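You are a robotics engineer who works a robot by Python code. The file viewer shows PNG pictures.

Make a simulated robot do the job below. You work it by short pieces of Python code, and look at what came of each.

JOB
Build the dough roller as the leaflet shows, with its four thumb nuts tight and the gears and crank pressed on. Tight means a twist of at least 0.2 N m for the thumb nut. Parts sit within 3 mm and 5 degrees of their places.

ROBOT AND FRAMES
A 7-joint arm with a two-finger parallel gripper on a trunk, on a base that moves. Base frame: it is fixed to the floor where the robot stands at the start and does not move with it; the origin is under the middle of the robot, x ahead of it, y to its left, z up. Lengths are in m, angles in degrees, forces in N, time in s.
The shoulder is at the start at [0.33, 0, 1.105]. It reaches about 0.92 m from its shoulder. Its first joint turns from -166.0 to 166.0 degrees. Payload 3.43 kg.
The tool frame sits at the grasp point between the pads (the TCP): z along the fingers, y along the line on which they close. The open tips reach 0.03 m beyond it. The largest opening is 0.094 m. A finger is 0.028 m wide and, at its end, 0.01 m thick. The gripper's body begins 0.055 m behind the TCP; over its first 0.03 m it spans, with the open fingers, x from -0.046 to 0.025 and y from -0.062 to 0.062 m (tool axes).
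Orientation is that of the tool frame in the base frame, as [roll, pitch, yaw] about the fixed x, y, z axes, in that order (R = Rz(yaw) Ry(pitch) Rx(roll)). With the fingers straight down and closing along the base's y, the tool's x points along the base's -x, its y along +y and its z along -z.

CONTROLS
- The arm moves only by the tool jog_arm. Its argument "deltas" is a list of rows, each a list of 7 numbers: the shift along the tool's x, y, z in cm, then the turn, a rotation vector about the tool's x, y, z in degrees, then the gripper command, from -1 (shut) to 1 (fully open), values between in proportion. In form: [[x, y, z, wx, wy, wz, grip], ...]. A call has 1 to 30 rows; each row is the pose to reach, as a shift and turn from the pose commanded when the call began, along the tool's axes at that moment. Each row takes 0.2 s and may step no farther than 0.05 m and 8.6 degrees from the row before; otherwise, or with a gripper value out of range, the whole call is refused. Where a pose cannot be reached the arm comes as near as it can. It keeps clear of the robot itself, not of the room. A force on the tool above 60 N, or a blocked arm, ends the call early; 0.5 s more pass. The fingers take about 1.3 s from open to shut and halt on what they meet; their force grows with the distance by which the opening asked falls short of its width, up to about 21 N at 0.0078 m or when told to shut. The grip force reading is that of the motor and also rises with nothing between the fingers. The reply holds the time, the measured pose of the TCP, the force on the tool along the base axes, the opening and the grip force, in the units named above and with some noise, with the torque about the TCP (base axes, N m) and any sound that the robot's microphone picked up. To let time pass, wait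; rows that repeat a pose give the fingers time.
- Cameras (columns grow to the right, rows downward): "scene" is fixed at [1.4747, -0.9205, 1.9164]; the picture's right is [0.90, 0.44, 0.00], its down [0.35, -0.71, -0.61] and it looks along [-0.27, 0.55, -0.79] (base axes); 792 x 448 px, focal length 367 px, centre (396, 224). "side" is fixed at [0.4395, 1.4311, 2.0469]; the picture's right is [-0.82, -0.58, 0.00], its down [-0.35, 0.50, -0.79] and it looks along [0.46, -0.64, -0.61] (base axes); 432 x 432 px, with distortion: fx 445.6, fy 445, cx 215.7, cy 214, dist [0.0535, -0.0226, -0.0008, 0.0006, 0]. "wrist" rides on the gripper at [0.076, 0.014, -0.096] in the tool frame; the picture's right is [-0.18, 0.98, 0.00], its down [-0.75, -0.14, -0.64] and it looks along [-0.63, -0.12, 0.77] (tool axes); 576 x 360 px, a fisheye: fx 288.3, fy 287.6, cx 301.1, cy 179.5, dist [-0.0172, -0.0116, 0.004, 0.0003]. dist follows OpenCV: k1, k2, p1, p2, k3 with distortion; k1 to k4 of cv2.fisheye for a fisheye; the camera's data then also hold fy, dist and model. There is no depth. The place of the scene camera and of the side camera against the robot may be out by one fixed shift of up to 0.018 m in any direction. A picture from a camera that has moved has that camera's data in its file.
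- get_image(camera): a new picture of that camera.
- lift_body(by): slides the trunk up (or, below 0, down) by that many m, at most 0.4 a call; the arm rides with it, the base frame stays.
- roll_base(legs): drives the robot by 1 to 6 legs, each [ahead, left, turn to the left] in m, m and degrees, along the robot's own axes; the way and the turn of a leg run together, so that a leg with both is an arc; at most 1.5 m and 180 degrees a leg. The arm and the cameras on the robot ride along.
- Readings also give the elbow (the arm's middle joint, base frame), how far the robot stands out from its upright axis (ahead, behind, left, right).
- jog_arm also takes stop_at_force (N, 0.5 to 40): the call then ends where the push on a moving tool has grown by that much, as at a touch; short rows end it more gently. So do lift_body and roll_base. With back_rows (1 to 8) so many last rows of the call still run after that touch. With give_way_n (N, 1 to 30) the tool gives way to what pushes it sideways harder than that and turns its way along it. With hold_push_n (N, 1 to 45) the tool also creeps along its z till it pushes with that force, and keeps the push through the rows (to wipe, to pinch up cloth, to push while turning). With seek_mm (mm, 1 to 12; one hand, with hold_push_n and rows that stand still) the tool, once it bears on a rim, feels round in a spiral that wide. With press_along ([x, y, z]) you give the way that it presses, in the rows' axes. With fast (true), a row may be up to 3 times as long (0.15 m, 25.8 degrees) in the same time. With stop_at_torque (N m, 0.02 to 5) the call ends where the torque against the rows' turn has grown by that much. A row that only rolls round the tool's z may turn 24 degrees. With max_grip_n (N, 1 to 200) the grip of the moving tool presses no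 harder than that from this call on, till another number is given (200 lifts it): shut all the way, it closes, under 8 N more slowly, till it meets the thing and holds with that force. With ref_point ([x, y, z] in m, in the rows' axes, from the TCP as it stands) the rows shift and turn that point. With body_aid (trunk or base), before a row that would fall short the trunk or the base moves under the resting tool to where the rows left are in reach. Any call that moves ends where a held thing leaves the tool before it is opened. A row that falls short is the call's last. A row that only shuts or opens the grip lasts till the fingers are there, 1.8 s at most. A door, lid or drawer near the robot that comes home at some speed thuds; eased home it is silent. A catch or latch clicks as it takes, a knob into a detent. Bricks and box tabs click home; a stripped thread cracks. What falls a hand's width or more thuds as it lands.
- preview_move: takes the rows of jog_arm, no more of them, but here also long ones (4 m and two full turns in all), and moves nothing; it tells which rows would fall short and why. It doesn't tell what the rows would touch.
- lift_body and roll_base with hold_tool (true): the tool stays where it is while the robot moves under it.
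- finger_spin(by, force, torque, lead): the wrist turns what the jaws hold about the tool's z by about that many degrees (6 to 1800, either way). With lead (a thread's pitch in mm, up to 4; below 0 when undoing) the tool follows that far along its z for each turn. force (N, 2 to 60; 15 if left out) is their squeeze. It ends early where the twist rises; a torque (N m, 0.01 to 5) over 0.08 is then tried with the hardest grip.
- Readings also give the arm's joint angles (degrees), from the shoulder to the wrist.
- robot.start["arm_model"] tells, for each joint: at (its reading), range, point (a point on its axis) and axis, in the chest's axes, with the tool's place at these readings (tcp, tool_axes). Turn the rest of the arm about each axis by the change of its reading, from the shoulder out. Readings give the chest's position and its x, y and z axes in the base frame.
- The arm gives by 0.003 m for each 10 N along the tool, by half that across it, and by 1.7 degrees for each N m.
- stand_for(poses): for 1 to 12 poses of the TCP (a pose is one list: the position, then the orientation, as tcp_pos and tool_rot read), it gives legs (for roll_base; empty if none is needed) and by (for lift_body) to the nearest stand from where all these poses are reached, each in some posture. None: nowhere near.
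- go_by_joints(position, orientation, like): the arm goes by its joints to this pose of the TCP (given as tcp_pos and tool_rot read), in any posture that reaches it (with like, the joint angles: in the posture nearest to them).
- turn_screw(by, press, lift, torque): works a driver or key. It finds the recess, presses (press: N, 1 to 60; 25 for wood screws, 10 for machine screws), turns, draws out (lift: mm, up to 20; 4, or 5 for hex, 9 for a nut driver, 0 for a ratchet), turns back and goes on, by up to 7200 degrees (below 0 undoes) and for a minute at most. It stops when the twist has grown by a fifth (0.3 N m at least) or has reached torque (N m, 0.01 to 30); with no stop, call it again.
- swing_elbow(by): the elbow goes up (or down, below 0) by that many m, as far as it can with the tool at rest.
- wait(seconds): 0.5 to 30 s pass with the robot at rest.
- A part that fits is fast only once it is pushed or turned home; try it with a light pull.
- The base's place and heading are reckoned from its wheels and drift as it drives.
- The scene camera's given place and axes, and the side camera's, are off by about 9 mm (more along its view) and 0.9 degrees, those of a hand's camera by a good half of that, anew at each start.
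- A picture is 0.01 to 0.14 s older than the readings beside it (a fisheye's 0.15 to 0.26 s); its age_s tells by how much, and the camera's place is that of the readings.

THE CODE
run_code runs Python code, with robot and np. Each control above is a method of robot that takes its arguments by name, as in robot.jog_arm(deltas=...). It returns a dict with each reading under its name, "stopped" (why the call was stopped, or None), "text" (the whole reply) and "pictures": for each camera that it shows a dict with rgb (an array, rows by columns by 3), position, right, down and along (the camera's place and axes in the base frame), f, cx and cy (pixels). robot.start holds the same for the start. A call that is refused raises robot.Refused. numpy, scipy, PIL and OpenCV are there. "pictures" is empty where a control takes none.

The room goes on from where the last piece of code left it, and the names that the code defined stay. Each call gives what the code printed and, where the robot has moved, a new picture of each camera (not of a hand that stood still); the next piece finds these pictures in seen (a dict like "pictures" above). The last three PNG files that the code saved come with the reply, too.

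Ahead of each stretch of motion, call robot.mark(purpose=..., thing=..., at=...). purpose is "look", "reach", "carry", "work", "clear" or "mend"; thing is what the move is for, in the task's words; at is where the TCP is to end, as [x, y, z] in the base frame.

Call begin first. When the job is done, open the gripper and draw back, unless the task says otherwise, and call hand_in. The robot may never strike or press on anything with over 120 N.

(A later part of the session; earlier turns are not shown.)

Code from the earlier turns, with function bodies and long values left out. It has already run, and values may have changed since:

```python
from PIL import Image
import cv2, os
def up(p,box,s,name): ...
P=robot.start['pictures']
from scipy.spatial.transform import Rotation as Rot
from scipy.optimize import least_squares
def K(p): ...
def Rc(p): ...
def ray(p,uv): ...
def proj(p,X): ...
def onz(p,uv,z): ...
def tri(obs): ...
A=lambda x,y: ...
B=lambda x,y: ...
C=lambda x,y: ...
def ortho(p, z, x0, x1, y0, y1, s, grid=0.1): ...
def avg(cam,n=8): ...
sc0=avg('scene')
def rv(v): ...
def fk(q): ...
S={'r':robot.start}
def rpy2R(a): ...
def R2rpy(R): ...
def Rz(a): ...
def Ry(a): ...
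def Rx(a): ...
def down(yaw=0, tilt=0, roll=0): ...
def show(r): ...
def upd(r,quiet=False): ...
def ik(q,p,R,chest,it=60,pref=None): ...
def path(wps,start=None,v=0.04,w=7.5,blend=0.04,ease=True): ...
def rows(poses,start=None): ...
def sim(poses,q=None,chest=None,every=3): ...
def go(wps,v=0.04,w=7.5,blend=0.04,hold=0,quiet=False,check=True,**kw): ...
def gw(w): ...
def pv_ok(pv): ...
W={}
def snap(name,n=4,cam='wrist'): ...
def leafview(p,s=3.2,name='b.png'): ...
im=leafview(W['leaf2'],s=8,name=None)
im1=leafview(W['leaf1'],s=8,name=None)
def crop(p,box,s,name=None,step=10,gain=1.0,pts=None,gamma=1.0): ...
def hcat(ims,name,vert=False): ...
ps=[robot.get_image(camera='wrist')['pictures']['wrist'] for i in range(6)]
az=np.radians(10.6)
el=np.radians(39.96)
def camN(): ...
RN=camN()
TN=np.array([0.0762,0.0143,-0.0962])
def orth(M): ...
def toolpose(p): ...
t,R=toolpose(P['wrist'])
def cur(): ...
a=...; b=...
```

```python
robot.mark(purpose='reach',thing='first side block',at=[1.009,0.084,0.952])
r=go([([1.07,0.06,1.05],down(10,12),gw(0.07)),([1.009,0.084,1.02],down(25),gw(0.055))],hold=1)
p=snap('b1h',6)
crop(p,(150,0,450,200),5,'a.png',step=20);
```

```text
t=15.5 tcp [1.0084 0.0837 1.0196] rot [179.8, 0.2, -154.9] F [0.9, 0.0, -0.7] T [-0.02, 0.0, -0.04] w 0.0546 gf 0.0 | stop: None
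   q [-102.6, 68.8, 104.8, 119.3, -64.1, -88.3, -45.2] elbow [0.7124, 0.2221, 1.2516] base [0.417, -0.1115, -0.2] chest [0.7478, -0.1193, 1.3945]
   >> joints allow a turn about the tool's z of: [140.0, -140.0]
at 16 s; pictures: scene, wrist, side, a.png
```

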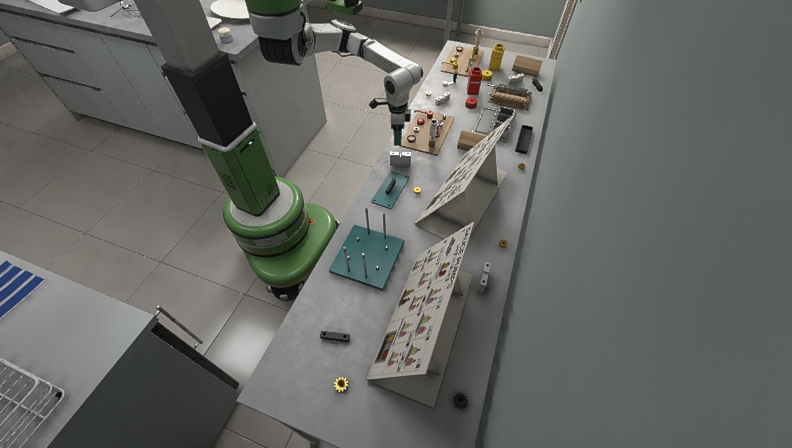

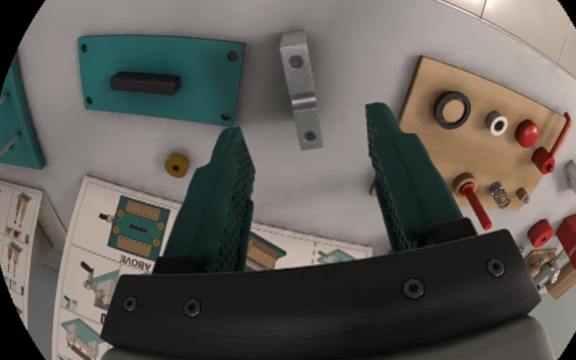

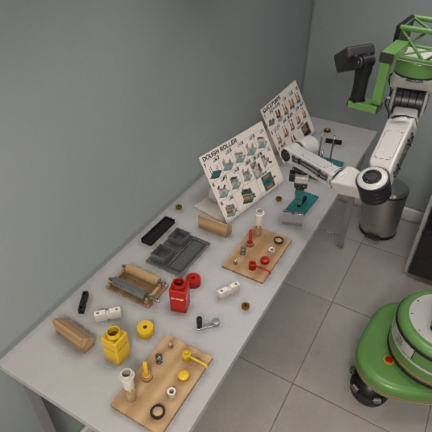

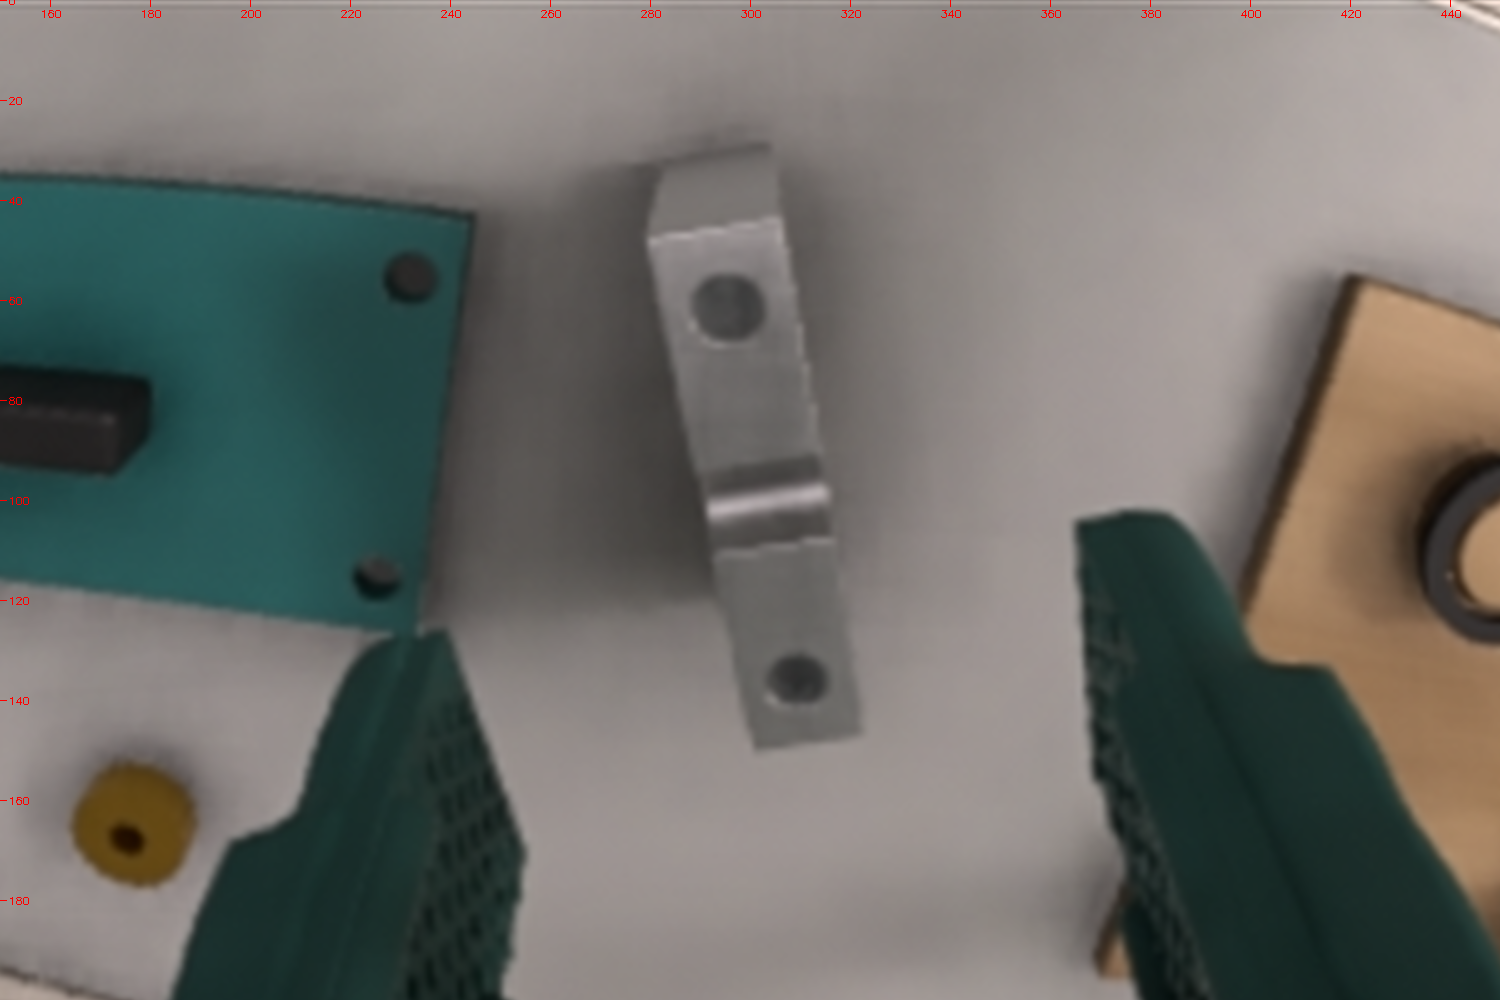

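```python
def gmask(w):
    m=np.zeros((360,576),np.uint8)
    cv2.fillPoly(m,[np.array([(95,360),(100,255),(170,250),(300,258),(430,232),(530,200),(560,360)])],1)
    s=(0.094-w)/(0.094-0.0546)
    Lo=np.array([(190,131),(208,131),(226,175),(203,280),(105,280),(160,172)]);Lc=np.array([(222,123),(242,123),(259,170),(245,275),(145,275),(192,165)])
    Ro=np.array([(400,95),(425,95),(462,124),(535,215),(440,250),(400,150)]);Rc_=np.array([(361,99),(388,99),(420,130),(480,225),(388,258),(363,155)])
    cv2.fillPoly(m,[(Lo+(Lc-Lo)*s).astype(np.int32)],1);cv2.fillPoly(m,[(Ro+(Rc_-Ro)*s).astype(np.int32)],1)
    yy,xx=np.mgrid[:360,:576]; m[np.hypot(xx-301,yy-179.5)>285]=1
    m[:3]=1
    return cv2.dilate(m,np.ones((5,5),np.uint8))
def rect(p,o,u,v,nu,nv,s):
    U,V=np.meshgrid(np.arange(nu)*s,np.arange(nv)*s)
    X=o+U[...,None]*u+V[...,None]*v
    uv=proj(p,X.reshape(-1,3)).reshape(U.shape+(2,)).astype(np.float32)
    g=cv2.cvtColor(p['rgb'],cv2.COLOR_RGB2GRAY).astype(np.float32)
    im=cv2.remap(g,uv[...,0],uv[...,1],cv2.INTER_CUBIC)
    m=cv2.remap(gmask(p['w']),uv[...,0],uv[...,1],cv2.INTER_NEAREST,borderMode=cv2.BORDER_CONSTANT,borderValue=1) if 'w' in p else np.zeros(im.shape,np.uint8)
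    return im,m,uv
def planetracks(names,ref,o,u,v,nu,nv,s,h=16,sr=16,n=120,thr=0.85,views=None):
    views=views or W
    R_={k:rect(views[k],o,u,v,nu,nv,s) for k in names}
    im,m,uv=R_[ref]
    ok=(cv2.dilate(m,np.ones((2*h+1,2*h+1),np.uint8))==0).astype(np.uint8); e=h+sr+1; ok[:e]=0;ok[-e:]=0;ok[:,:e]=0;ok[:,-e:]=0
    cs=cv2.goodFeaturesToTrack(cv2.GaussianBlur(im,(0,0),1.5),n,0.03,h,mask=ok,blockSize=9)
    out=[]
    if cs is None: return out
    for x,y in cs.reshape(-1,2).astype(int):
        T=cv2.GaussianBlur(im,(0,0),1.2)[y-h:y+h+1,x-h:x+h+1]; tr={ref:uv[y,x].astype(float)}
        for k in names:
            if k==ref: continue
            i2,m2,uv2=R_[k]
            c=cv2.matchTemplate(cv2.GaussianBlur(i2[y-h-sr:y+h+sr+1,x-h-sr:x+h+sr+1],(0,0),1.0),T,cv2.TM_CCOEFF_NORMED)
            j,i=np.unravel_index(c.argmax(),c.shape)
            if c[j,i]<thr or min(i,j)==0 or max(i,j)==2*sr: continue
            xx,yy=x+i-sr,y+j-sr
            if m2[yy-h:yy+h+1,xx-h:xx+h+1].any(): continue
            dx=.5*(c[j,i-1]-c[j,i+1])/(c[j,i-1]-2*c[j,i]+c[j,i+1]);dy=.5*(c[j-1,i]-c[j+1,i])/(c[j-1,i]-2*c[j,i]+c[j+1,i])
            tr[k]=proj(views[k],o+(xx+dx)*s*u+(yy+dy)*s*v)
        if len(tr)>1: out.append(tr)
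    return out
tl=np.array([1.374,0.227,1.149]);tr_=np.array([1.341,-0.194,1.147]);br=np.array([1.192,-0.179,0.894])
lu=(tr_-tl)/np.linalg.norm(tr_-tl); lv=br-tr_; lv-=lu*(lu@lv); lv/=np.linalg.norm(lv)
names=['over0','leaf1','leaf2','b1h']
TR=[]
for ref in('leaf2','leaf1'):
    TR+=planetracks(names,ref,tl-0.04*lu-0.04*lv,lu,lv,720,540,0.0007,h=16,sr=22)
print(len(TR),{k:sum(k in t for t in TR) for k in names})
def blob(p,uv,r,dark=True,it=4):
    g=cv2.cvtColor(p['rgb'],cv2.COLOR_RGB2GRAY).astype(float); uv=np.array(uv,float)
    yy,xx=np.mgrid[:g.shape[0],:g.shape[1]]
    for i in range(it):
        d=np.hypot(xx-uv[0],yy-uv[1]); ring=(d>r)&(d<r+1.5); ins=d<=r
        bg=np.median(g[ring]); w=(bg-g[ins]) if dark else (g[ins]-bg)
        w=np.clip(w/(np.percentile(w,70)+1e-6),0,1); w[w<0.25]=0
        uv=np.array([(xx[ins]*w).sum(),(yy[ins]*w).sum()])/w.sum()
    return uv
man=[{'over0':(209.8,62),'b1h':(295.6,61.5)},{'over0':(227.6,81.3),'b1h':(309.5,135.6)},{'over0':(199,69.3),'b1h':(232.1,55.6)},{'over0':(207.4,91),'b1h':(225.3,115.6)},
 {'over0':(260,35),'b1h':(421,55)}]
hcat([crop(W['over0'],(135,55,225,130),8),crop(W['b1h'],(70,25,250,125),5,step=20)],'a.png');
```

```text
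149 {'over0': 86, 'leaf1': 103, 'leaf2': 103, 'b1h': 20}
at 16 s; pictures: a.png
```

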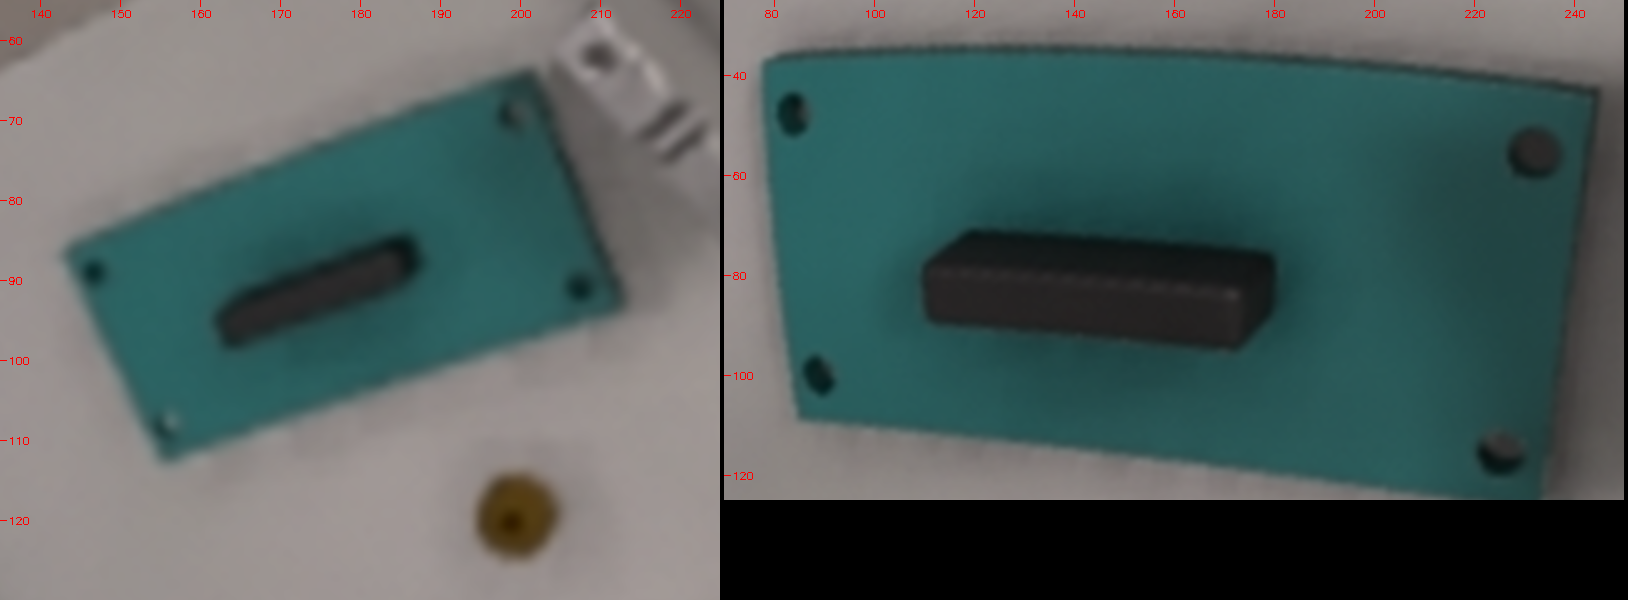

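```python
man=[{'over0':(209.8,62),'b1h':(295.6,61.5)},{'over0':(227.6,81.3),'b1h':(309.5,135.6)},{'over0':(199.5,69.3),'b1h':(232.1,55.6)},{'over0':(207.5,90.8),'b1h':(225.3,115.6)},
 {'over0':(146.7,89),'b1h':(83.8,47.7)},{'over0':(156,108),'b1h':(88.8,99.9)},{'over0':(199,120.2),'b1h':(175.3,167.7)},{'over0':(142.3,86.3),'b1h':(77.5,37)},{'over0':(155.2,113.2),'b1h':(84.8,109)}]
for k in W: W[k].setdefault('raw',{a:W[k][a].copy() for a in('position','right','down','along')})
def corr(p,x,dp=None):
    raw=p.get('raw',p); t,R=toolpose(raw)
    if dp is not None: t=t+dp[:3]; R=rv(dp[3:])@R
    q=dict(p); Rw=R@rv(x[3:6])@RN
    q['position']=t+R@(TN+x[:3]); q['right'],q['down'],q['along']=Rw.T
    if len(x)>6: q['f']=288.3*(1+x[6]); q['fy']=287.6*(1+x[6])
    return q
def ba(tracks,names,sp=0.0003,sa=0.05,x0=None,groups=None,verbose=True):
    names=list(names); idx={k:[i for i,t in enumerate(tracks) if k in t] for k in names}
    uvs={k:np.array([tracks[i][k] for i in idx[k]],float).reshape(-1,2) for k in names}
    groups=groups or {}
    gl=sorted(set(groups.values()))
    def views(x):
        V={}
        for j,k in enumerate(names):
            dp=x[6+6*j:12+6*j].copy()
            if k in groups:
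                g=x[6+6*len(names)+3*gl.index(groups[k]):][:3]
                t,_=toolpose(W[k]['raw']); dp[:2]+=g[:2]+g[2]*np.array([-(t[1]+0.37),t[0]-1.1]); dp[5]+=g[2]
            V[k]=corr(W[k],x[:6],dp)
        return V
    def solve(V):
        A=np.zeros((len(tracks),3,3));b=np.zeros((len(tracks),3)); X=None
        D={k:ray(V[k],uvs[k]).reshape(-1,3) for k in names if len(idx[k])}
        for it in range(2):
            A[:]=0;b[:]=0
            for k,d in D.items():
                M=np.eye(3)-d[:,:,None]*d[:,None,:]
                if X is not None: M=M/np.sum((X[idx[k]]-V[k]['position'])**2,1)[:,None,None]
                A[idx[k]]+=M;b[idx[k]]+=M@V[k]['position']
            X=np.linalg.solve(A,b[...,None])[...,0]
        return X
    def res(x):
        V=views(x);X=solve(V)
        r=[((proj(V[k],X[idx[k]])-uvs[k])/0.3).ravel() for k in names if len(idx[k])]
        r=np.concatenate(r); r=np.sign(r)*np.sqrt(2*np.log1p(r**2/2))
        pr=np.r_[x[:3]/0.004,x[3:6]/np.radians(.5),(x[6:6+6*len(names)].reshape(-1,6)/np.r_[[sp]*3,[np.radians(sa)]*3]).ravel(),x[6+6*len(names):]/0.02]
        return np.r_[r,pr]
    x=np.zeros(6+6*len(names)+3*len(gl))
    if x0 is not None: x[:6]=x0
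    s=least_squares(res,x,x_scale=0.001,max_nfev=40)
    V=views(s.x);X=solve(V); cov=np.linalg.inv(s.jac.T@s.jac)
    if verbose:
        print('dt mm',s.x[:3]*1000,'+-',np.sqrt(np.diag(cov))[:3]*1000,'drot',np.degrees(s.x[3:6]),'+-',np.degrees(np.sqrt(np.diag(cov))[3:6]))
        for j,k in enumerate(names):
            if len(idx[k]): print(k,len(idx[k]),'med px %.2f'%np.median(np.linalg.norm(proj(V[k],X[idx[k]])-uvs[k],axis=1)),(s.x[6+6*j:9+6*j]*1000).round(2),np.degrees(s.x[9+6*j:12+6*j]).round(2))
        for j,g in enumerate(gl): print('group',g,s.x[6+6*len(names)+3*j:][:3])
    return s.x,V,X
x,V,X=ba(TR+man,names)
print(X[-len(man):])
print(np.linalg.norm(X[-9]-X[-8]),np.linalg.norm(X[-7]-X[-6]),np.linalg.norm(X[-7]-X[-5]),np.linalg.norm(X[-4]-X[-5]))
```

```text
dt mm [-7.2491  3.2676 -1.0851] +- [0.9455 1.504  1.3478] drot [-0.4487  0.5706 -0.1489] +- [0.0839 0.1059 0.1127]
over0 95 med px 0.08 [ 0.06 -0.   -0.07] [-0.01 -0.   -0.  ]
leaf1 103 med px 0.03 [-0.14 -0.07  0.49] [-0.01 -0.   -0.02]
leaf2 103 med px 0.03 [ 0.09  0.21 -0.4 ] [-0.01  0.02  0.04]
b1h 29 med px 0.04 [-0.01 -0.13 -0.02] [ 0.01  0.   -0.03]
[[ 0.9888  0.08    0.9306]
 [ 1.0435  0.1047  0.9285]
 [ 1.0104  0.0288  0.8753]
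 [ 1.0688  0.0317  0.8784]
 [ 1.0159 -0.1305  0.8783]
 [ 1.0735 -0.125   0.8818]
 [ 1.1386 -0.0164  0.8851]
 [ 1.0054 -0.143   0.8745]
 [ 1.089  -0.1377  0.8762]]
0.06001170729572274 0.058570156306841814 0.15952108311312643 0.058019852872349835
at 16 s; pictures: none, as the robot has not moved
```

```python
CAL=x[:6].copy()
def tips(p,w,hw=0.012,z=0.03):
    t,R=toolpose(p['raw']); q=corr(p,CAL)
    return proj(q,np.array([t+R@np.array([a*hw,b*w/2,z]) for a in(1,-1) for b in(-1,1)]))
print(tips(W['b1h'],0.0546),tips(W['leaf1'],0.0939))
hcat([hcat([crop(W['b1h'],(210,115,270,200),6,gamma=.6,pts=tips(W['b1h'],0.0546)),crop(W['b1h'],(350,90,410,175),6,gamma=.6,pts=tips(W['b1h'],0.0546)),
 crop(W['leaf2'],(175,120,235,205),6,gamma=.6,pts=tips(W['leaf2'],0.0939)),crop(W['leaf2'],(390,90,450,175),6,gamma=.6,pts=tips(W['leaf2'],0.0939))],None)],'a.png');
```

```text
[[232.0681 117.8995]
 [341.1916  98.5722]
 [245.4424 156.2273]
 [346.2274 140.2136]] [[197.5245 125.6623]
 [380.9011  93.4563]
 [212.8272 162.0301]
 [382.7097 135.1264]]
at 16 s; pictures: a.png
```

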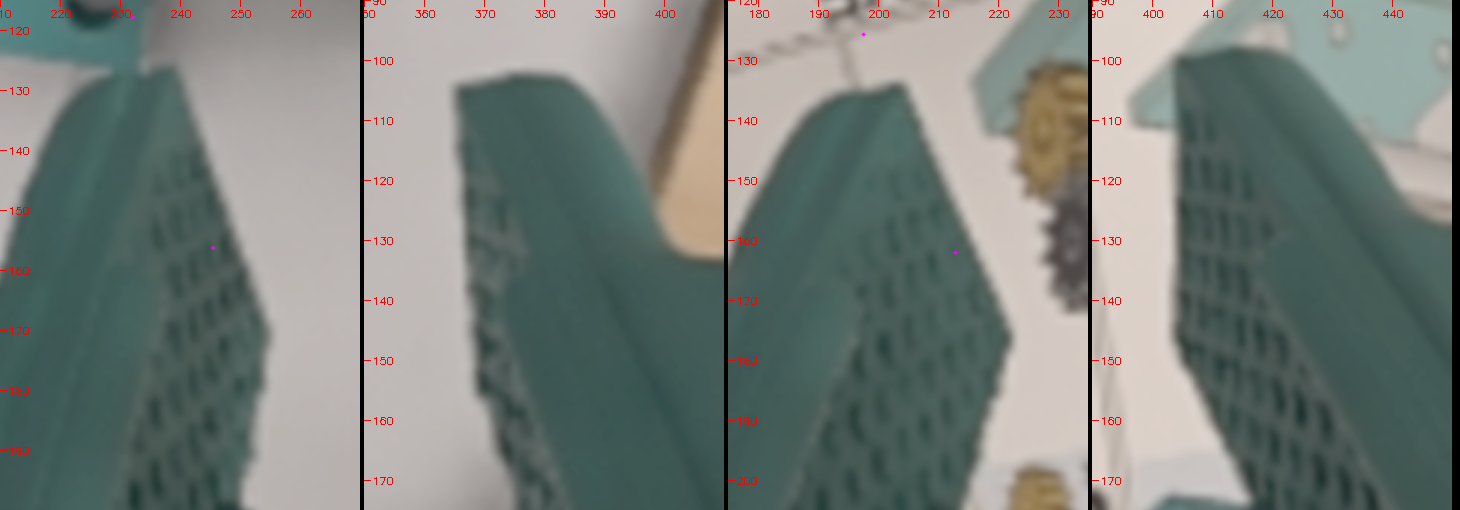

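```python
FO=[(0.0546,1,-1,(239.3,125.7)),(0.0546,-1,-1,(255.2,170.5)),(0.0546,1,1,(365,104.3)),(0.0546,-1,1,(368.5,152)),
    (0.0939,1,-1,(204,133.5)),(0.0939,-1,-1,(222.3,176.5)),(0.0939,1,1,(403.7,99.8)),(0.0939,-1,1,(403.3,146.5))]
def toolcam(x):
    q={k:P['wrist'][k] for k in('f','fy','cx','cy','dist','model')}
    q['position']=TN+x[:3]; q['right'],q['down'],q['along']=(rv(x[3:6])@RN).T; return q
def fres(x,hw,off,z=0.03):
    q=toolcam(x); return np.concatenate([proj(q,[a*hw,b*(w/2+off),z])-uv for w,a,b,uv in FO])
print(fres(np.zeros(6),0.014,0).reshape(-1,2))
for nm,rot in(('nominal rot',np.zeros(3)),('BA rot',CAL[3:])):
    s=least_squares(lambda y:fres(np.r_[y[:3],rot],y[3],y[4]),[0,0,0,0.014,0]); print(nm,s.x*1000,s.fun.round(1))
s=least_squares(lambda y:fres(y[:6],y[6],y[7]),[0,0,0,0,0,0,0.014,0]); print(s.x[:3]*1000,np.degrees(s.x[3:6]),s.x[6:]*1000,s.fun.round(1))
```

```text
[[  3.2429  -2.3856]
 [  2.1188  -3.9939]
 [-13.7586   0.8044]
 [-12.6336  -0.267 ]
 [  3.6315  -2.8625]
 [  2.6093  -4.7698]
 [-13.4444   0.4466]
 [-12.1835   0.3568]]
nominal rot [-0.2302 -2.615   2.5734 14.251   3.7683] [-0.1 -0.3 -0.4 -0.8  0.   0.5 -0.1  0.9  0.  -0.7 -0.1 -1.6  0.3  0.4  0.2  1.5]
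BA rot [-1.438  -3.8727  1.7247 14.1769  3.7541] [ 0.1 -0.3 -0.5 -0.6  0.1  0.4 -0.1  0.7  0.1 -0.6 -0.3 -1.3  0.2  0.3  0.1  1.3]
[-0.5306 -5.966   2.0705] [-1.3784  0.1672 -0.0884] [14.2356  3.7324] [ 0.3  0.3 -0.1 -0.1  0.2 -0.1 -0.1  0.1 -0.   0.3 -0.2 -0.4 -0.1 -0.5 -0.1  0.4]
at 16 s; pictures: none, as the robot has not moved
```

```python
def snap(name,n=4,cam='wrist'):
    ps=[robot.get_image(camera=cam)['pictures'][cam] for i in range(n)]
    p=dict(ps[-1]); p['rgb']=np.mean([q['rgb'].astype(float) for q in ps],0).round().astype(np.uint8)
    p['raw']={a:p[a].copy() for a in('position','right','down','along')}
    p['tcp'],p['R']=toolpose(p); p['base']=S['r']['robot x, y, heading']; p['w']=S['r']['gripper_width']
    W[name]=p; return p
r=upd(robot.wait(seconds=0.5))
p=snap('b1h2',6)
print(toolpose(W['b1h']['raw'])[0],R2rpy(toolpose(W['b1h']['raw'])[1]),p['tcp'],R2rpy(p['R']))
def shift(a,b,box):
    g=lambda p:cv2.cvtColor(p['rgb'],cv2.COLOR_RGB2GRAY).astype(np.float32)[box[1]:box[3],box[0]:box[2]]
    M=np.eye(2,3,dtype=np.float32); cv2.findTransformECC(g(a),g(b),M,cv2.MOTION_TRANSLATION); return M[:,2]
for box in[(270,20,335,160),(70,25,215,120),(410,50,520,130),(90,190,150,250)]: print(shift(W['b1h'],p,box))
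```

```text
t=16.0 tcp [1.0084 0.0837 1.0198] rot [179.8, 0.2, -154.9] F [0.7, 0.7, 0.0] T [-0.01, -0.01, -0.06] w 0.0552 gf 0.0 | stop: None
   q [-102.6, 68.8, 104.8, 119.3, -64.1, -88.3, -45.2] elbow [0.7124, 0.2221, 1.2516] base [0.417, -0.1115, -0.2] chest [0.7478, -0.1193, 1.3945]
   >> mean force: [0.01, -0.35, -0.04]
[1.0071 0.0822 1.0204] [ 179.807     0.1526 -154.8664] [1.007  0.0822 1.0206] [ 179.8176    0.1469 -154.8583]
[-0.1006  0.0207]
[-0.1908 -0.0157]
[0.1044 0.0127]
[-0.2064  0.1095]
at 16 s; pictures: scene, wrist, side
```

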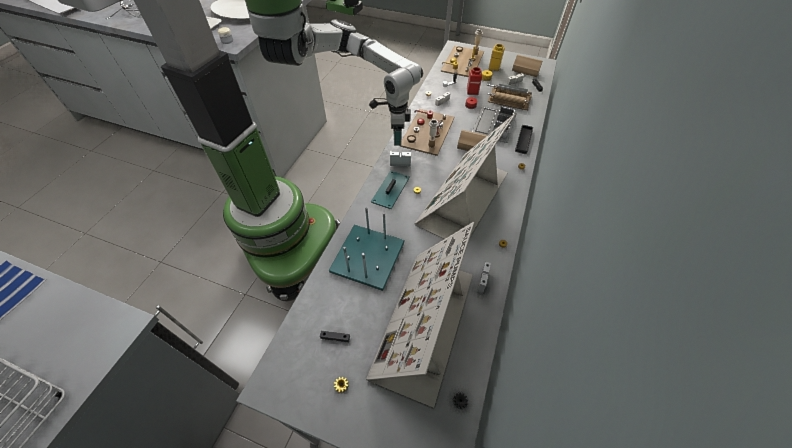

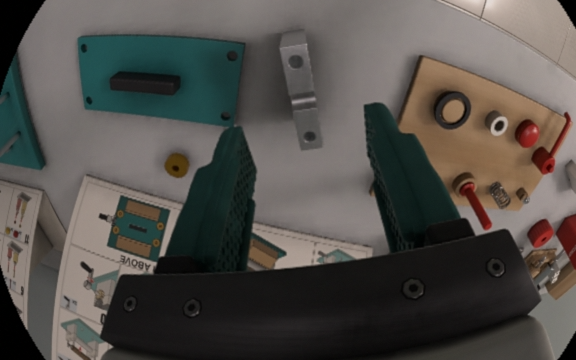

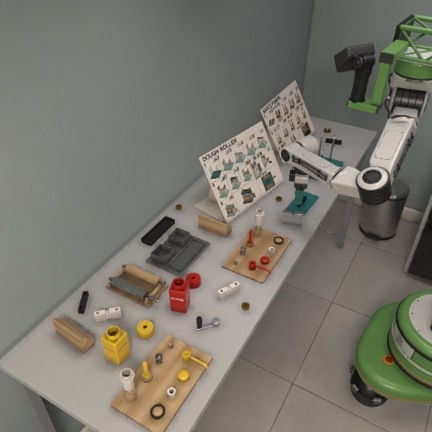

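```python
hcat([crop(W['b1h2'],(210,115,270,200),7,gamma=.6),crop(W['b1h2'],(350,90,410,175),7,gamma=.6),crop(P['wrist'],(175,120,235,205),7,gamma=.6),crop(P['wrist'],(390,90,450,175),7,gamma=.6)],'a.png');
x,V,X=ba(TR+man,names,sp=0.0009,sa=0.15)
```

```text
dt mm [-6.221   0.6916  0.6221] +- [1.8583 2.6274 2.2951] drot [-0.5523  0.3461 -0.0567] +- [0.1716 0.2294 0.2304]
over0 95 med px 0.06 [ 0.09  0.19 -0.22] [-0.05  0.04  0.02]
leaf1 103 med px 0.03 [-0.56 -0.16  1.04] [-0.01  0.06 -0.02]
leaf2 103 med px 0.03 [ 0.46  0.11 -0.65] [ 0.01 -0.03  0.06]
b1h 29 med px 0.04 [ 0.02 -0.14 -0.17] [ 0.07  0.01 -0.05]
at 16 s; pictures: a.png
```

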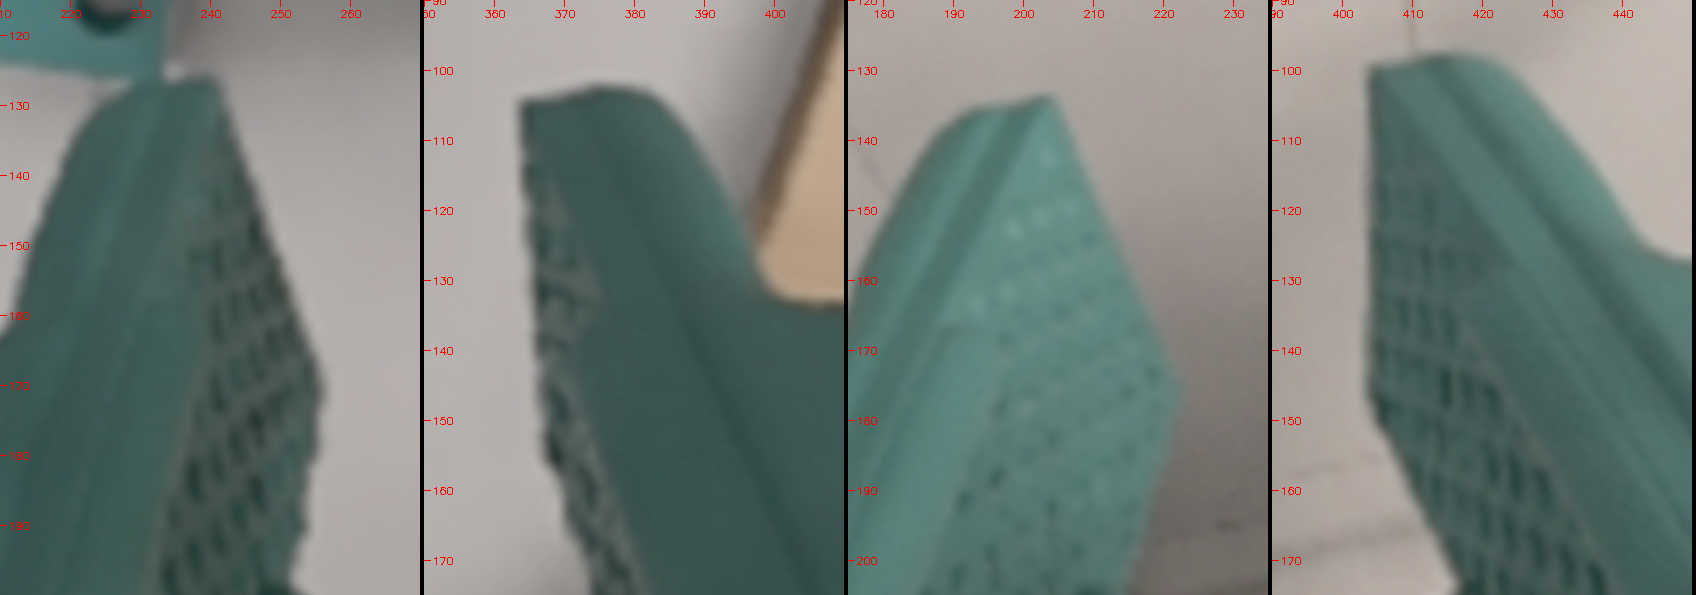

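```python
FO=[(0.055,1,-1,(240.9,125.6)),(0.055,-1,-1,(256.6,170.3)),(0.055,1,1,(363.3,104.3)),(0.055,-1,1,(367,153)),
    (0.0939,1,-1,(204.3,133.4)),(0.0939,-1,-1,(222.7,176.3)),(0.0939,1,1,(403.7,99.4)),(0.0939,-1,1,(403.4,147))]
for nm,rot in(('nominal rot',np.zeros(3)),('BA rot',x[3:6])):
    s=least_squares(lambda y:fres(np.r_[y[:3],rot],y[3],y[4]),[0,0,0,0.014,0]); print(nm,s.x*1000,s.fun.round(1))
s=least_squares(lambda y:fres(y[:6],y[6],y[7]),[0,0,0,0,0,0,0.014,0]); print(s.x[:3]*1000,np.degrees(s.x[3:6]),s.x[6:]*1000,s.fun.round(1))
def ba(tracks,names,sp=0.0009,sa=0.12,x0=None,groups=None,verbose=True,fing=True):
    names=list(names); idx={k:[i for i,t in enumerate(tracks) if k in t] for k in names}
    uvs={k:np.array([tracks[i][k] for i in idx[k]],float).reshape(-1,2) for k in names}
    groups=groups or {}; gl=sorted(set(groups.values())); n0=9; n1=n0+6*len(names)
    def views(x):
        V={}
        for j,k in enumerate(names):
            dp=x[n0+6*j:n0+6+6*j].copy()
            if k in groups:
                g=x[n1+3*gl.index(groups[k]):][:3]
                t,_=toolpose(W[k]['raw']); dp[:2]+=g[:2]+g[2]*np.array([-(t[1]+0.37),t[0]-1.1]); dp[5]+=g[2]
            V[k]=corr(W[k],x[:6],dp)
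        return V
    def solve(V):
        A=np.zeros((len(tracks),3,3));b=np.zeros((len(tracks),3)); X=None
        D={k:ray(V[k],uvs[k]).reshape(-1,3) for k in names if len(idx[k])}
        for it in range(2):
            A[:]=0;b[:]=0
            for k,d in D.items():
                M=np.eye(3)-d[:,:,None]*d[:,None,:]
                if X is not None: M=M/np.sum((X[idx[k]]-V[k]['position'])**2,1)[:,None,None]
                A[idx[k]]+=M;b[idx[k]]+=M@V[k]['position']
            X=np.linalg.solve(A,b[...,None])[...,0]
        return X
    def res(x):
        V=views(x);X=solve(V)
        r=np.concatenate([((proj(V[k],X[idx[k]])-uvs[k])/0.3).ravel() for k in names if len(idx[k])])
        r=np.sign(r)*np.sqrt(2*np.log1p(r**2/2))
        pr=np.r_[x[:3]/0.004,x[3:6]/np.radians(.5),x[6]/0.001,x[7]/0.002,x[8]/0.001,(x[n0:n1].reshape(-1,6)/np.r_[[sp]*3,[np.radians(sa)]*3]).ravel(),x[n1:]/0.02]
        return np.r_[r,pr,fres(x[:6],0.014+x[6],x[7],0.03+x[8])/0.6*fing]
    x=np.zeros(n1+3*len(gl))
    if x0 is not None: x[:6]=x0
    s=least_squares(res,x,x_scale=0.001,max_nfev=40)
    V=views(s.x);X=solve(V); cov=np.linalg.inv(s.jac.T@s.jac)
    if verbose:
        print('dt mm',s.x[:3]*1000,'+-',np.sqrt(np.diag(cov))[:3]*1000,'drot',np.degrees(s.x[3:6]),'+-',np.degrees(np.sqrt(np.diag(cov))[3:6]),'fing',s.x[6:9]*1000,'cost',s.cost)
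        for j,k in enumerate(names):
            if len(idx[k]): print(k,len(idx[k]),'med px %.2f'%np.median(np.linalg.norm(proj(V[k],X[idx[k]])-uvs[k],axis=1)),(s.x[n0+6*j:n0+3+6*j]*1000).round(2),np.degrees(s.x[n0+3+6*j:n0+6+6*j]).round(2))
        for j,g in enumerate(gl): print('group',g,s.x[n1+3*j:][:3])
    return s.x,V,X
x,V,X=ba(TR+man,names); CAL=x[:6].copy()
print(X[-9:]); print(np.linalg.norm(X[-9]-X[-8]),np.linalg.norm(X[-7]-X[-6]),np.linalg.norm(X[-7]-X[-5]),np.linalg.norm(X[-4]-X[-5]))
q=corr(W['b1h'],CAL)
for z in(0.925,0.93,0.935):
    h=onz(q,[(295.6,61.5),(309.5,135.6),(279.6,47.6),(306,43.2),(301,150),(322.5,147)],z); print(z,h.mean(0),(h[0]+h[1])/2,np.linalg.norm(h[0]-h[1]),np.degrees(np.arctan2(*(h[1]-h[0])[1::-1])),np.linalg.norm(h[2]-h[3]),np.linalg.norm(h[2]-h[4]))
    d=ray(q,(304,28.3)); t=((h[3]-q['position'])[:2]@d[:2])/(d[:2]@d[:2]); print('  bottom',q['position']+t*d)
```

```text
nominal rot [-3.6968 -3.2019  8.3253 13.7147  1.3325] [-0.1 -0.6 -0.2 -0.6  0.1  0.6 -0.1  0.4 -0.1 -0.7 -0.2 -1.2  0.3  0.7  0.   1.3]
BA rot [-4.3895 -4.5081  7.7738 13.6718  1.3186] [ 0.1 -0.4 -0.1 -0.3  0.2  0.3 -0.   0.1 -0.1 -0.4 -0.3 -0.7  0.1  0.4 -0.   0.9]
[-4.2639 -4.7912  7.829 ] [-0.8165  0.2698  0.1749] [13.6786  1.3146] [ 0.1 -0.1  0.1  0.   0.1  0.   0.1 -0.2 -0.1  0.2 -0.1 -0.2 -0.1 -0.2 -0.   0.4]
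dt mm [-3.4845 -4.5056  6.3772] +- [0.6334 0.3761 1.1638] drot [-0.6601  0.1118  0.08  ] +- [0.1365 0.1827 0.1195] fing [-0.2135  1.5462 -0.9376] cost 53.095993225922335
over0 95 med px 0.06 [0.58 0.4  0.06] [-0.05 -0.03  0.07]
leaf1 103 med px 0.03 [-1.67 -0.55  1.26] [-0.04  0.07 -0.06]
leaf2 103 med px 0.02 [ 0.83 -0.11 -0.85] [ 0.02 -0.01  0.04]
b1h 29 med px 0.04 [ 0.26  0.26 -0.47] [0.07 0.01 0.01]
[[ 0.9906  0.0731  0.9211]
 [ 1.0456  0.0977  0.92  ]
 [ 1.0124  0.0218  0.8655]
 [ 1.0711  0.0245  0.8693]
 [ 1.0177 -0.1395  0.8665]
 [ 1.0759 -0.1341  0.8705]
 [ 1.1411 -0.0242  0.8761]
 [ 1.007  -0.1518  0.8628]
 [ 1.0916 -0.147   0.8648]]
0.060257074225002365 0.05887349578300795 0.16143490561503274 0.05859431687671459
0.925 [1.0162 0.0845 0.925 ] [1.0161 0.0844 0.925 ] 0.05853608165776565 24.15627227256272 0.017105191764768272 0.08174086123481178
  bottom [0.9754 0.0759 0.865 ]
0.93 [1.0141 0.0839 0.93  ] [1.014  0.0838 0.93  ] 0.05695417026255919 24.15627227256267 0.016642931616778184 0.07953185106229374
  bottom [0.9744 0.0755 0.8716]
0.935 [1.0119 0.0832 0.935 ] [1.0118 0.0831 0.935 ] 0.05537225886735251 24.15627227256271 0.016180671468788 0.0773228408897758
  bottom [0.9733 0.0751 0.8782]
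at 16 s; pictures: none, as the robot has not moved
```

```python
def meas():
    r=S['r']; t1,R1=toolpose(robot.get_image(camera='wrist')['pictures']['wrist']); t2,R2=np.array(r['tcp_pos']),rpy2R(r['tool_rot'])
    return (t1+t2)/2,orth(R1+R2)
def cur(): return S['c']
def resync(): S['c']=meas()
S['c']=toolpose(W['b1h2']['raw'])
def show(r):
    print('t=%.1f'%r['time'],'tcp',np.array(r['tcp_pos']),'rot',r['tool_rot'],'F',r['contact_force'],'T',r['torque'],'w',r['gripper_width'],'gf',r['grasp_force'],'| stop:',r['stopped'])
    if S.get('vb',1): print('   q',r['joint angles'],'elbow',r['elbow'],'base',r['robot x, y, heading'],'chest z',r['chest position'][2])
    known=('time','tcp_pos','tool_rot','contact_force','torque','gripper_width','grasp_force','joint angles','elbow','trunk travel','robot x','stands out','chest','joints allow')
    for l in r['text'].split('\n'):
        if l.strip() and not l.startswith(known): print('   >>',l)
def run(ps,quiet=False,check=True,**kw):
    while ps:
        k=len(ps) if len(ps)<=30 else int(np.ceil(len(ps)/np.ceil(len(ps)/30)))
        ch,ps=ps[:k],ps[k:]
        rw=rows(ch)
        if check:
            pv=robot.preview_move(deltas=rw)
            if not pv_ok(pv): raise RuntimeError('PREVIEW: '+pv['text'])
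        r=robot.jog_arm(deltas=rw,**kw); S['g']=ch[-1][2]; upd(r,quiet)
        S['c']=(ch[-1][0],ch[-1][1]); m=meas(); d=m[0]-S['c'][0]; da=np.degrees(Rot.from_matrix(m[1]@S['c'][1].T).as_rotvec())
        if not quiet: print('   meas-cmd mm',(d*1000).round(1),'deg',da.round(2))
        if r['stopped'] or np.linalg.norm(d)>0.006 or 'hold_push_n' in kw or 'give_way_n' in kw: S['c']=m; print('   (resynced)')
        if r['stopped']: break
    return r
def go(wps,v=0.04,w=7.5,blend=0.04,hold=0,**kw):
    ps=path(wps,v=v,w=w,blend=blend); ps+=[ps[-1]]*hold
    return run(ps,**kw)
def setcam(p,t,R):
    p['raw']={'position':t+R@TN}; p['raw']['right'],p['raw']['down'],p['raw']['along']=(R@RN).T
    p['tcp'],p['R']=t,R
    q=corr(p,CAL)
    for k in('position','right','down','along'): p[k]=q[k]
def snap(name,n=4):
    ps=[robot.get_image(camera='wrist')['pictures']['wrist'] for i in range(n)]
    p=dict(ps[-1]); p['rgb']=np.mean([q['rgb'].astype(float) for q in ps],0).round().astype(np.uint8)
    p['meas']=meas(); p['camread']=toolpose(ps[-1]); p['base']=S['r']['robot x, y, heading']; p['w']=S['r']['gripper_width']
    setcam(p,*S['c']); W[name]=p; return p
def recal():
    for p in W.values(): setcam(p,*toolpose(p['raw']))
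recal()
r=go([([1.016,0.0845,0.96],down(24.2),gw(0.04))],hold=2)
p=snap('b1l',6)
crop(p,(230,30,390,220),6,'a.png');
```

```text
t=17.1 tcp [1.0171 0.0865 0.9587] rot [179.7, 0.1, -155.8] F [-0.2, 0.1, -0.1] T [-0.01, 0.0, -0.01] w 0.0405 gf 0.0 | stop: None
   q [-101.5, 65.0, 110.0, 112.3, -59.0, -82.8, -41.8] elbow [0.717, 0.2111, 1.2253] base [0.417, -0.1115, -0.2] chest z 1.3917
   >> mean force: [-0.19, 0.03, -0.39]
   meas-cmd mm [ 1.3  1.6 -1.3] deg [0.26 0.06 0.02]
at 17 s; pictures: scene, wrist, side, a.png
```

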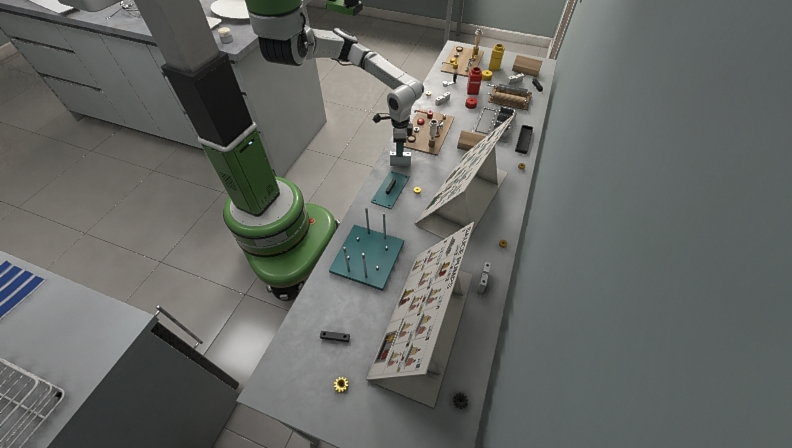

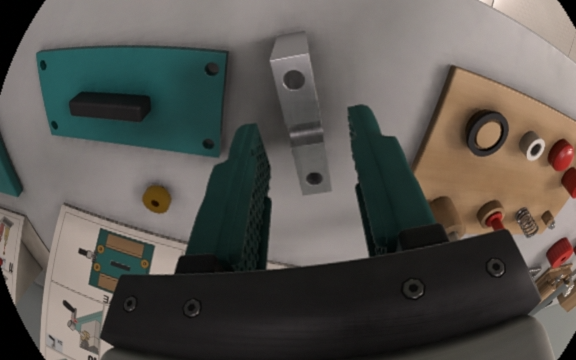

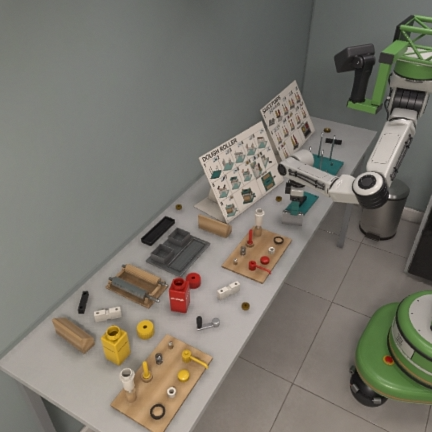

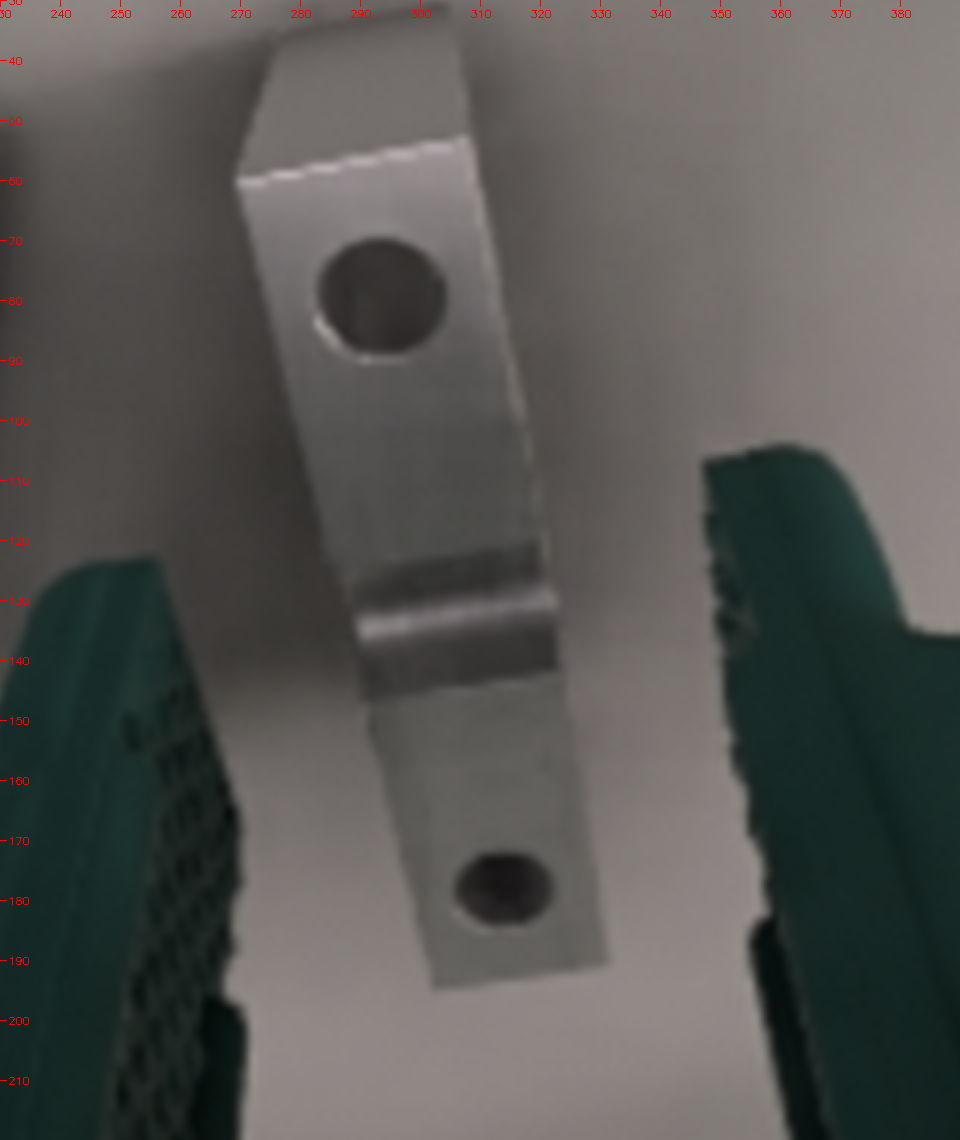

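```python
a=[(295.5,61.5),(309.4,135.6),(279.5,47.6),(305.9,43.2),(300.9,150),(322.4,147)]
b=[(293.6,79.3),(313.8,178),(269.3,60),(308.3,52.8),(302,195.2),(331.5,190.7)]
Xs=[]
for u,v in zip(a,b):
    X_,e=tri([(W['b1h2'],u),(W['b1l'],v)]); Xs.append(X_); print(X_,e)
print(np.linalg.norm(Xs[0]-Xs[1]))
for u,v in [((232.1,55.6),(211.8,68.8)),((225.3,115.6),(208.5,143.8)),((83.8,47.7),(43.3,64.8)),((88.8,99.9),(54.5,125.3))]:
    print(*tri([(W['b1h2'],blob(W['b1h2'],u,6)),(W['b1l'],blob(W['b1l'],v,6))]))
for z in(0.92,0.924,0.928):
    h=onz(W['b1l'],b,z); print(z,h.mean(0),(h[0]+h[1])/2,np.linalg.norm(h[0]-h[1]),np.degrees(np.arctan2(*(h[1]-h[0])[1::-1])),np.linalg.norm(h[2]-h[3]),np.linalg.norm(h[4]-h[5]),np.linalg.norm(h[2]-h[4]))
    q=W['b1l'];d=ray(q,(305.3,30.5)); t=((h[3]-q['position'])[:2]@d[:2])/(d[:2]@d[:2]); print('  bottom',q['position']+t*d)
```

```text
[0.9889 0.0721 0.927 ] [array([-0.2, -0. ]), array([0.3, 0.1])]
[1.0419 0.0957 0.927 ] [array([-0.4,  0. ]), array([ 0.5, -0. ])]
[0.9802 0.06   0.9338] [array([-0.1, -0.1]), array([0.2, 0.2])]
[0.9745 0.0752 0.9299] [array([-0.2,  0. ]), array([ 0.3, -0. ])]
[1.0559 0.0926 0.9271] [array([-0.7, -0. ]), array([0.9, 0. ])]
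[1.0505 0.1087 0.925 ] [array([-0.2,  0. ]), array([ 0.2, -0. ])]
0.057940135395953773
[1.0038 0.0255 0.8946] [array([0.1, 0.1]), array([-0.1, -0.1])]
[1.0674 0.0249 0.8772] [array([-0.4, -0.3]), array([0.5, 0.4])]
[ 1.015  -0.1341  0.8754] [array([0. , 0.1]), array([-0. , -0.1])]
[ 1.0726 -0.1304  0.8769] [array([-0. , -0.1]), array([0. , 0.1])]
0.92 [1.0195 0.0848 0.92  ] [1.0194 0.0848 0.92  ] 0.06129138553245052 23.798539405664695 0.01808591489526671 0.01829845478906633 0.08526338934806925
  bottom [0.9769 0.0761 0.8587]
0.924 [1.0172 0.0842 0.924 ] [1.0171 0.0842 0.924 ] 0.05940292228314941 23.798539405664762 0.017528665531216795 0.017734656808518975 0.08263631906900987
  bottom [0.9759 0.0757 0.8646]
0.928 [1.015  0.0835 0.928 ] [1.0149 0.0835 0.928 ] 0.0575144590338485 23.79853940566473 0.016971416167166856 0.017170858827971543 0.08000924878995058
  bottom [0.975  0.0753 0.8705]
at 17 s; pictures: none, as the robot has not moved
```

```python
def grip(g=-1,**kw):
    p,R=cur(); return run([(p,R,g)],check=False,**kw)
r=go([([1.0153,0.084,0.945],down(23.9),None)])
r=grip(-1)
p=snap('b1g',4)
robot.mark(purpose='carry',thing='first side block',at=[1.105,-0.29,0.955])
r=go([([1.0153,0.084,1.02],None,None),([1.06,-0.10,1.115],down(12),None),([1.095,-0.215,1.125],down(5.5),None)],blend=0.06,hold=2)
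p=snap('a1',6)
crop(p,(60,0,400,220),4.5,'a.png',step=20);
```

```text
t=17.7 tcp [1.0169 0.0847 0.9453] rot [-179.8, 0.0, -156.2] F [0.1, 1.2, -0.7] T [-0.02, 0.03, 0.0] w 0.0405 gf 0.0 | stop: None
   q [-101.9, 63.9, 111.3, 110.7, -58.0, -81.2, -40.3] elbow [0.7174, 0.2087, 1.2176] base [0.417, -0.1115, -0.2] chest z 1.3917
   meas-cmd mm [ 1.3  0.4 -0.1] deg [-0.23 -0.07 -0.11]
t=18.7 tcp [1.0168 0.085  0.9449] rot [-179.9, 0.0, -156.2] F [-0.9, -0.4, 0.2] T [0.01, 0.01, 0.03] w 0.0181 gf 20.8 | stop: None
   q [-101.7, 63.9, 111.3, 110.7, -57.8, -81.3, -40.5] elbow [0.7143, 0.2083, 1.2193] base [0.417, -0.1115, -0.2] chest z 1.3917
   >> mean force: [-0.13, -0.15, 0.31]
   meas-cmd mm [ 1.1  0.3 -0.8] deg [-0.11 -0.04 -0.03]
t=21.6 tcp [ 1.0949 -0.215   1.1232] rot [-179.9, 0.0, -174.5] F [-1.0, -0.3, -2.8] T [0.02, 0.0, 0.0] w 0.0181 gf 20.5 | stop: None
   q [-45.2, 74.8, 90.1, 119.0, -76.5, -97.0, -78.7] elbow [1.0252, 0.1095, 1.2994] base [0.417, -0.1115, -0.2] chest z 1.3921
   >> mean force: [0.19, 0.06, -2.33]
   meas-cmd mm [ 0.7 -0.1 -1. ] deg [-0.15 -0.1  -0.08]
at 22 s; pictures: scene, wrist, side, a.png
```

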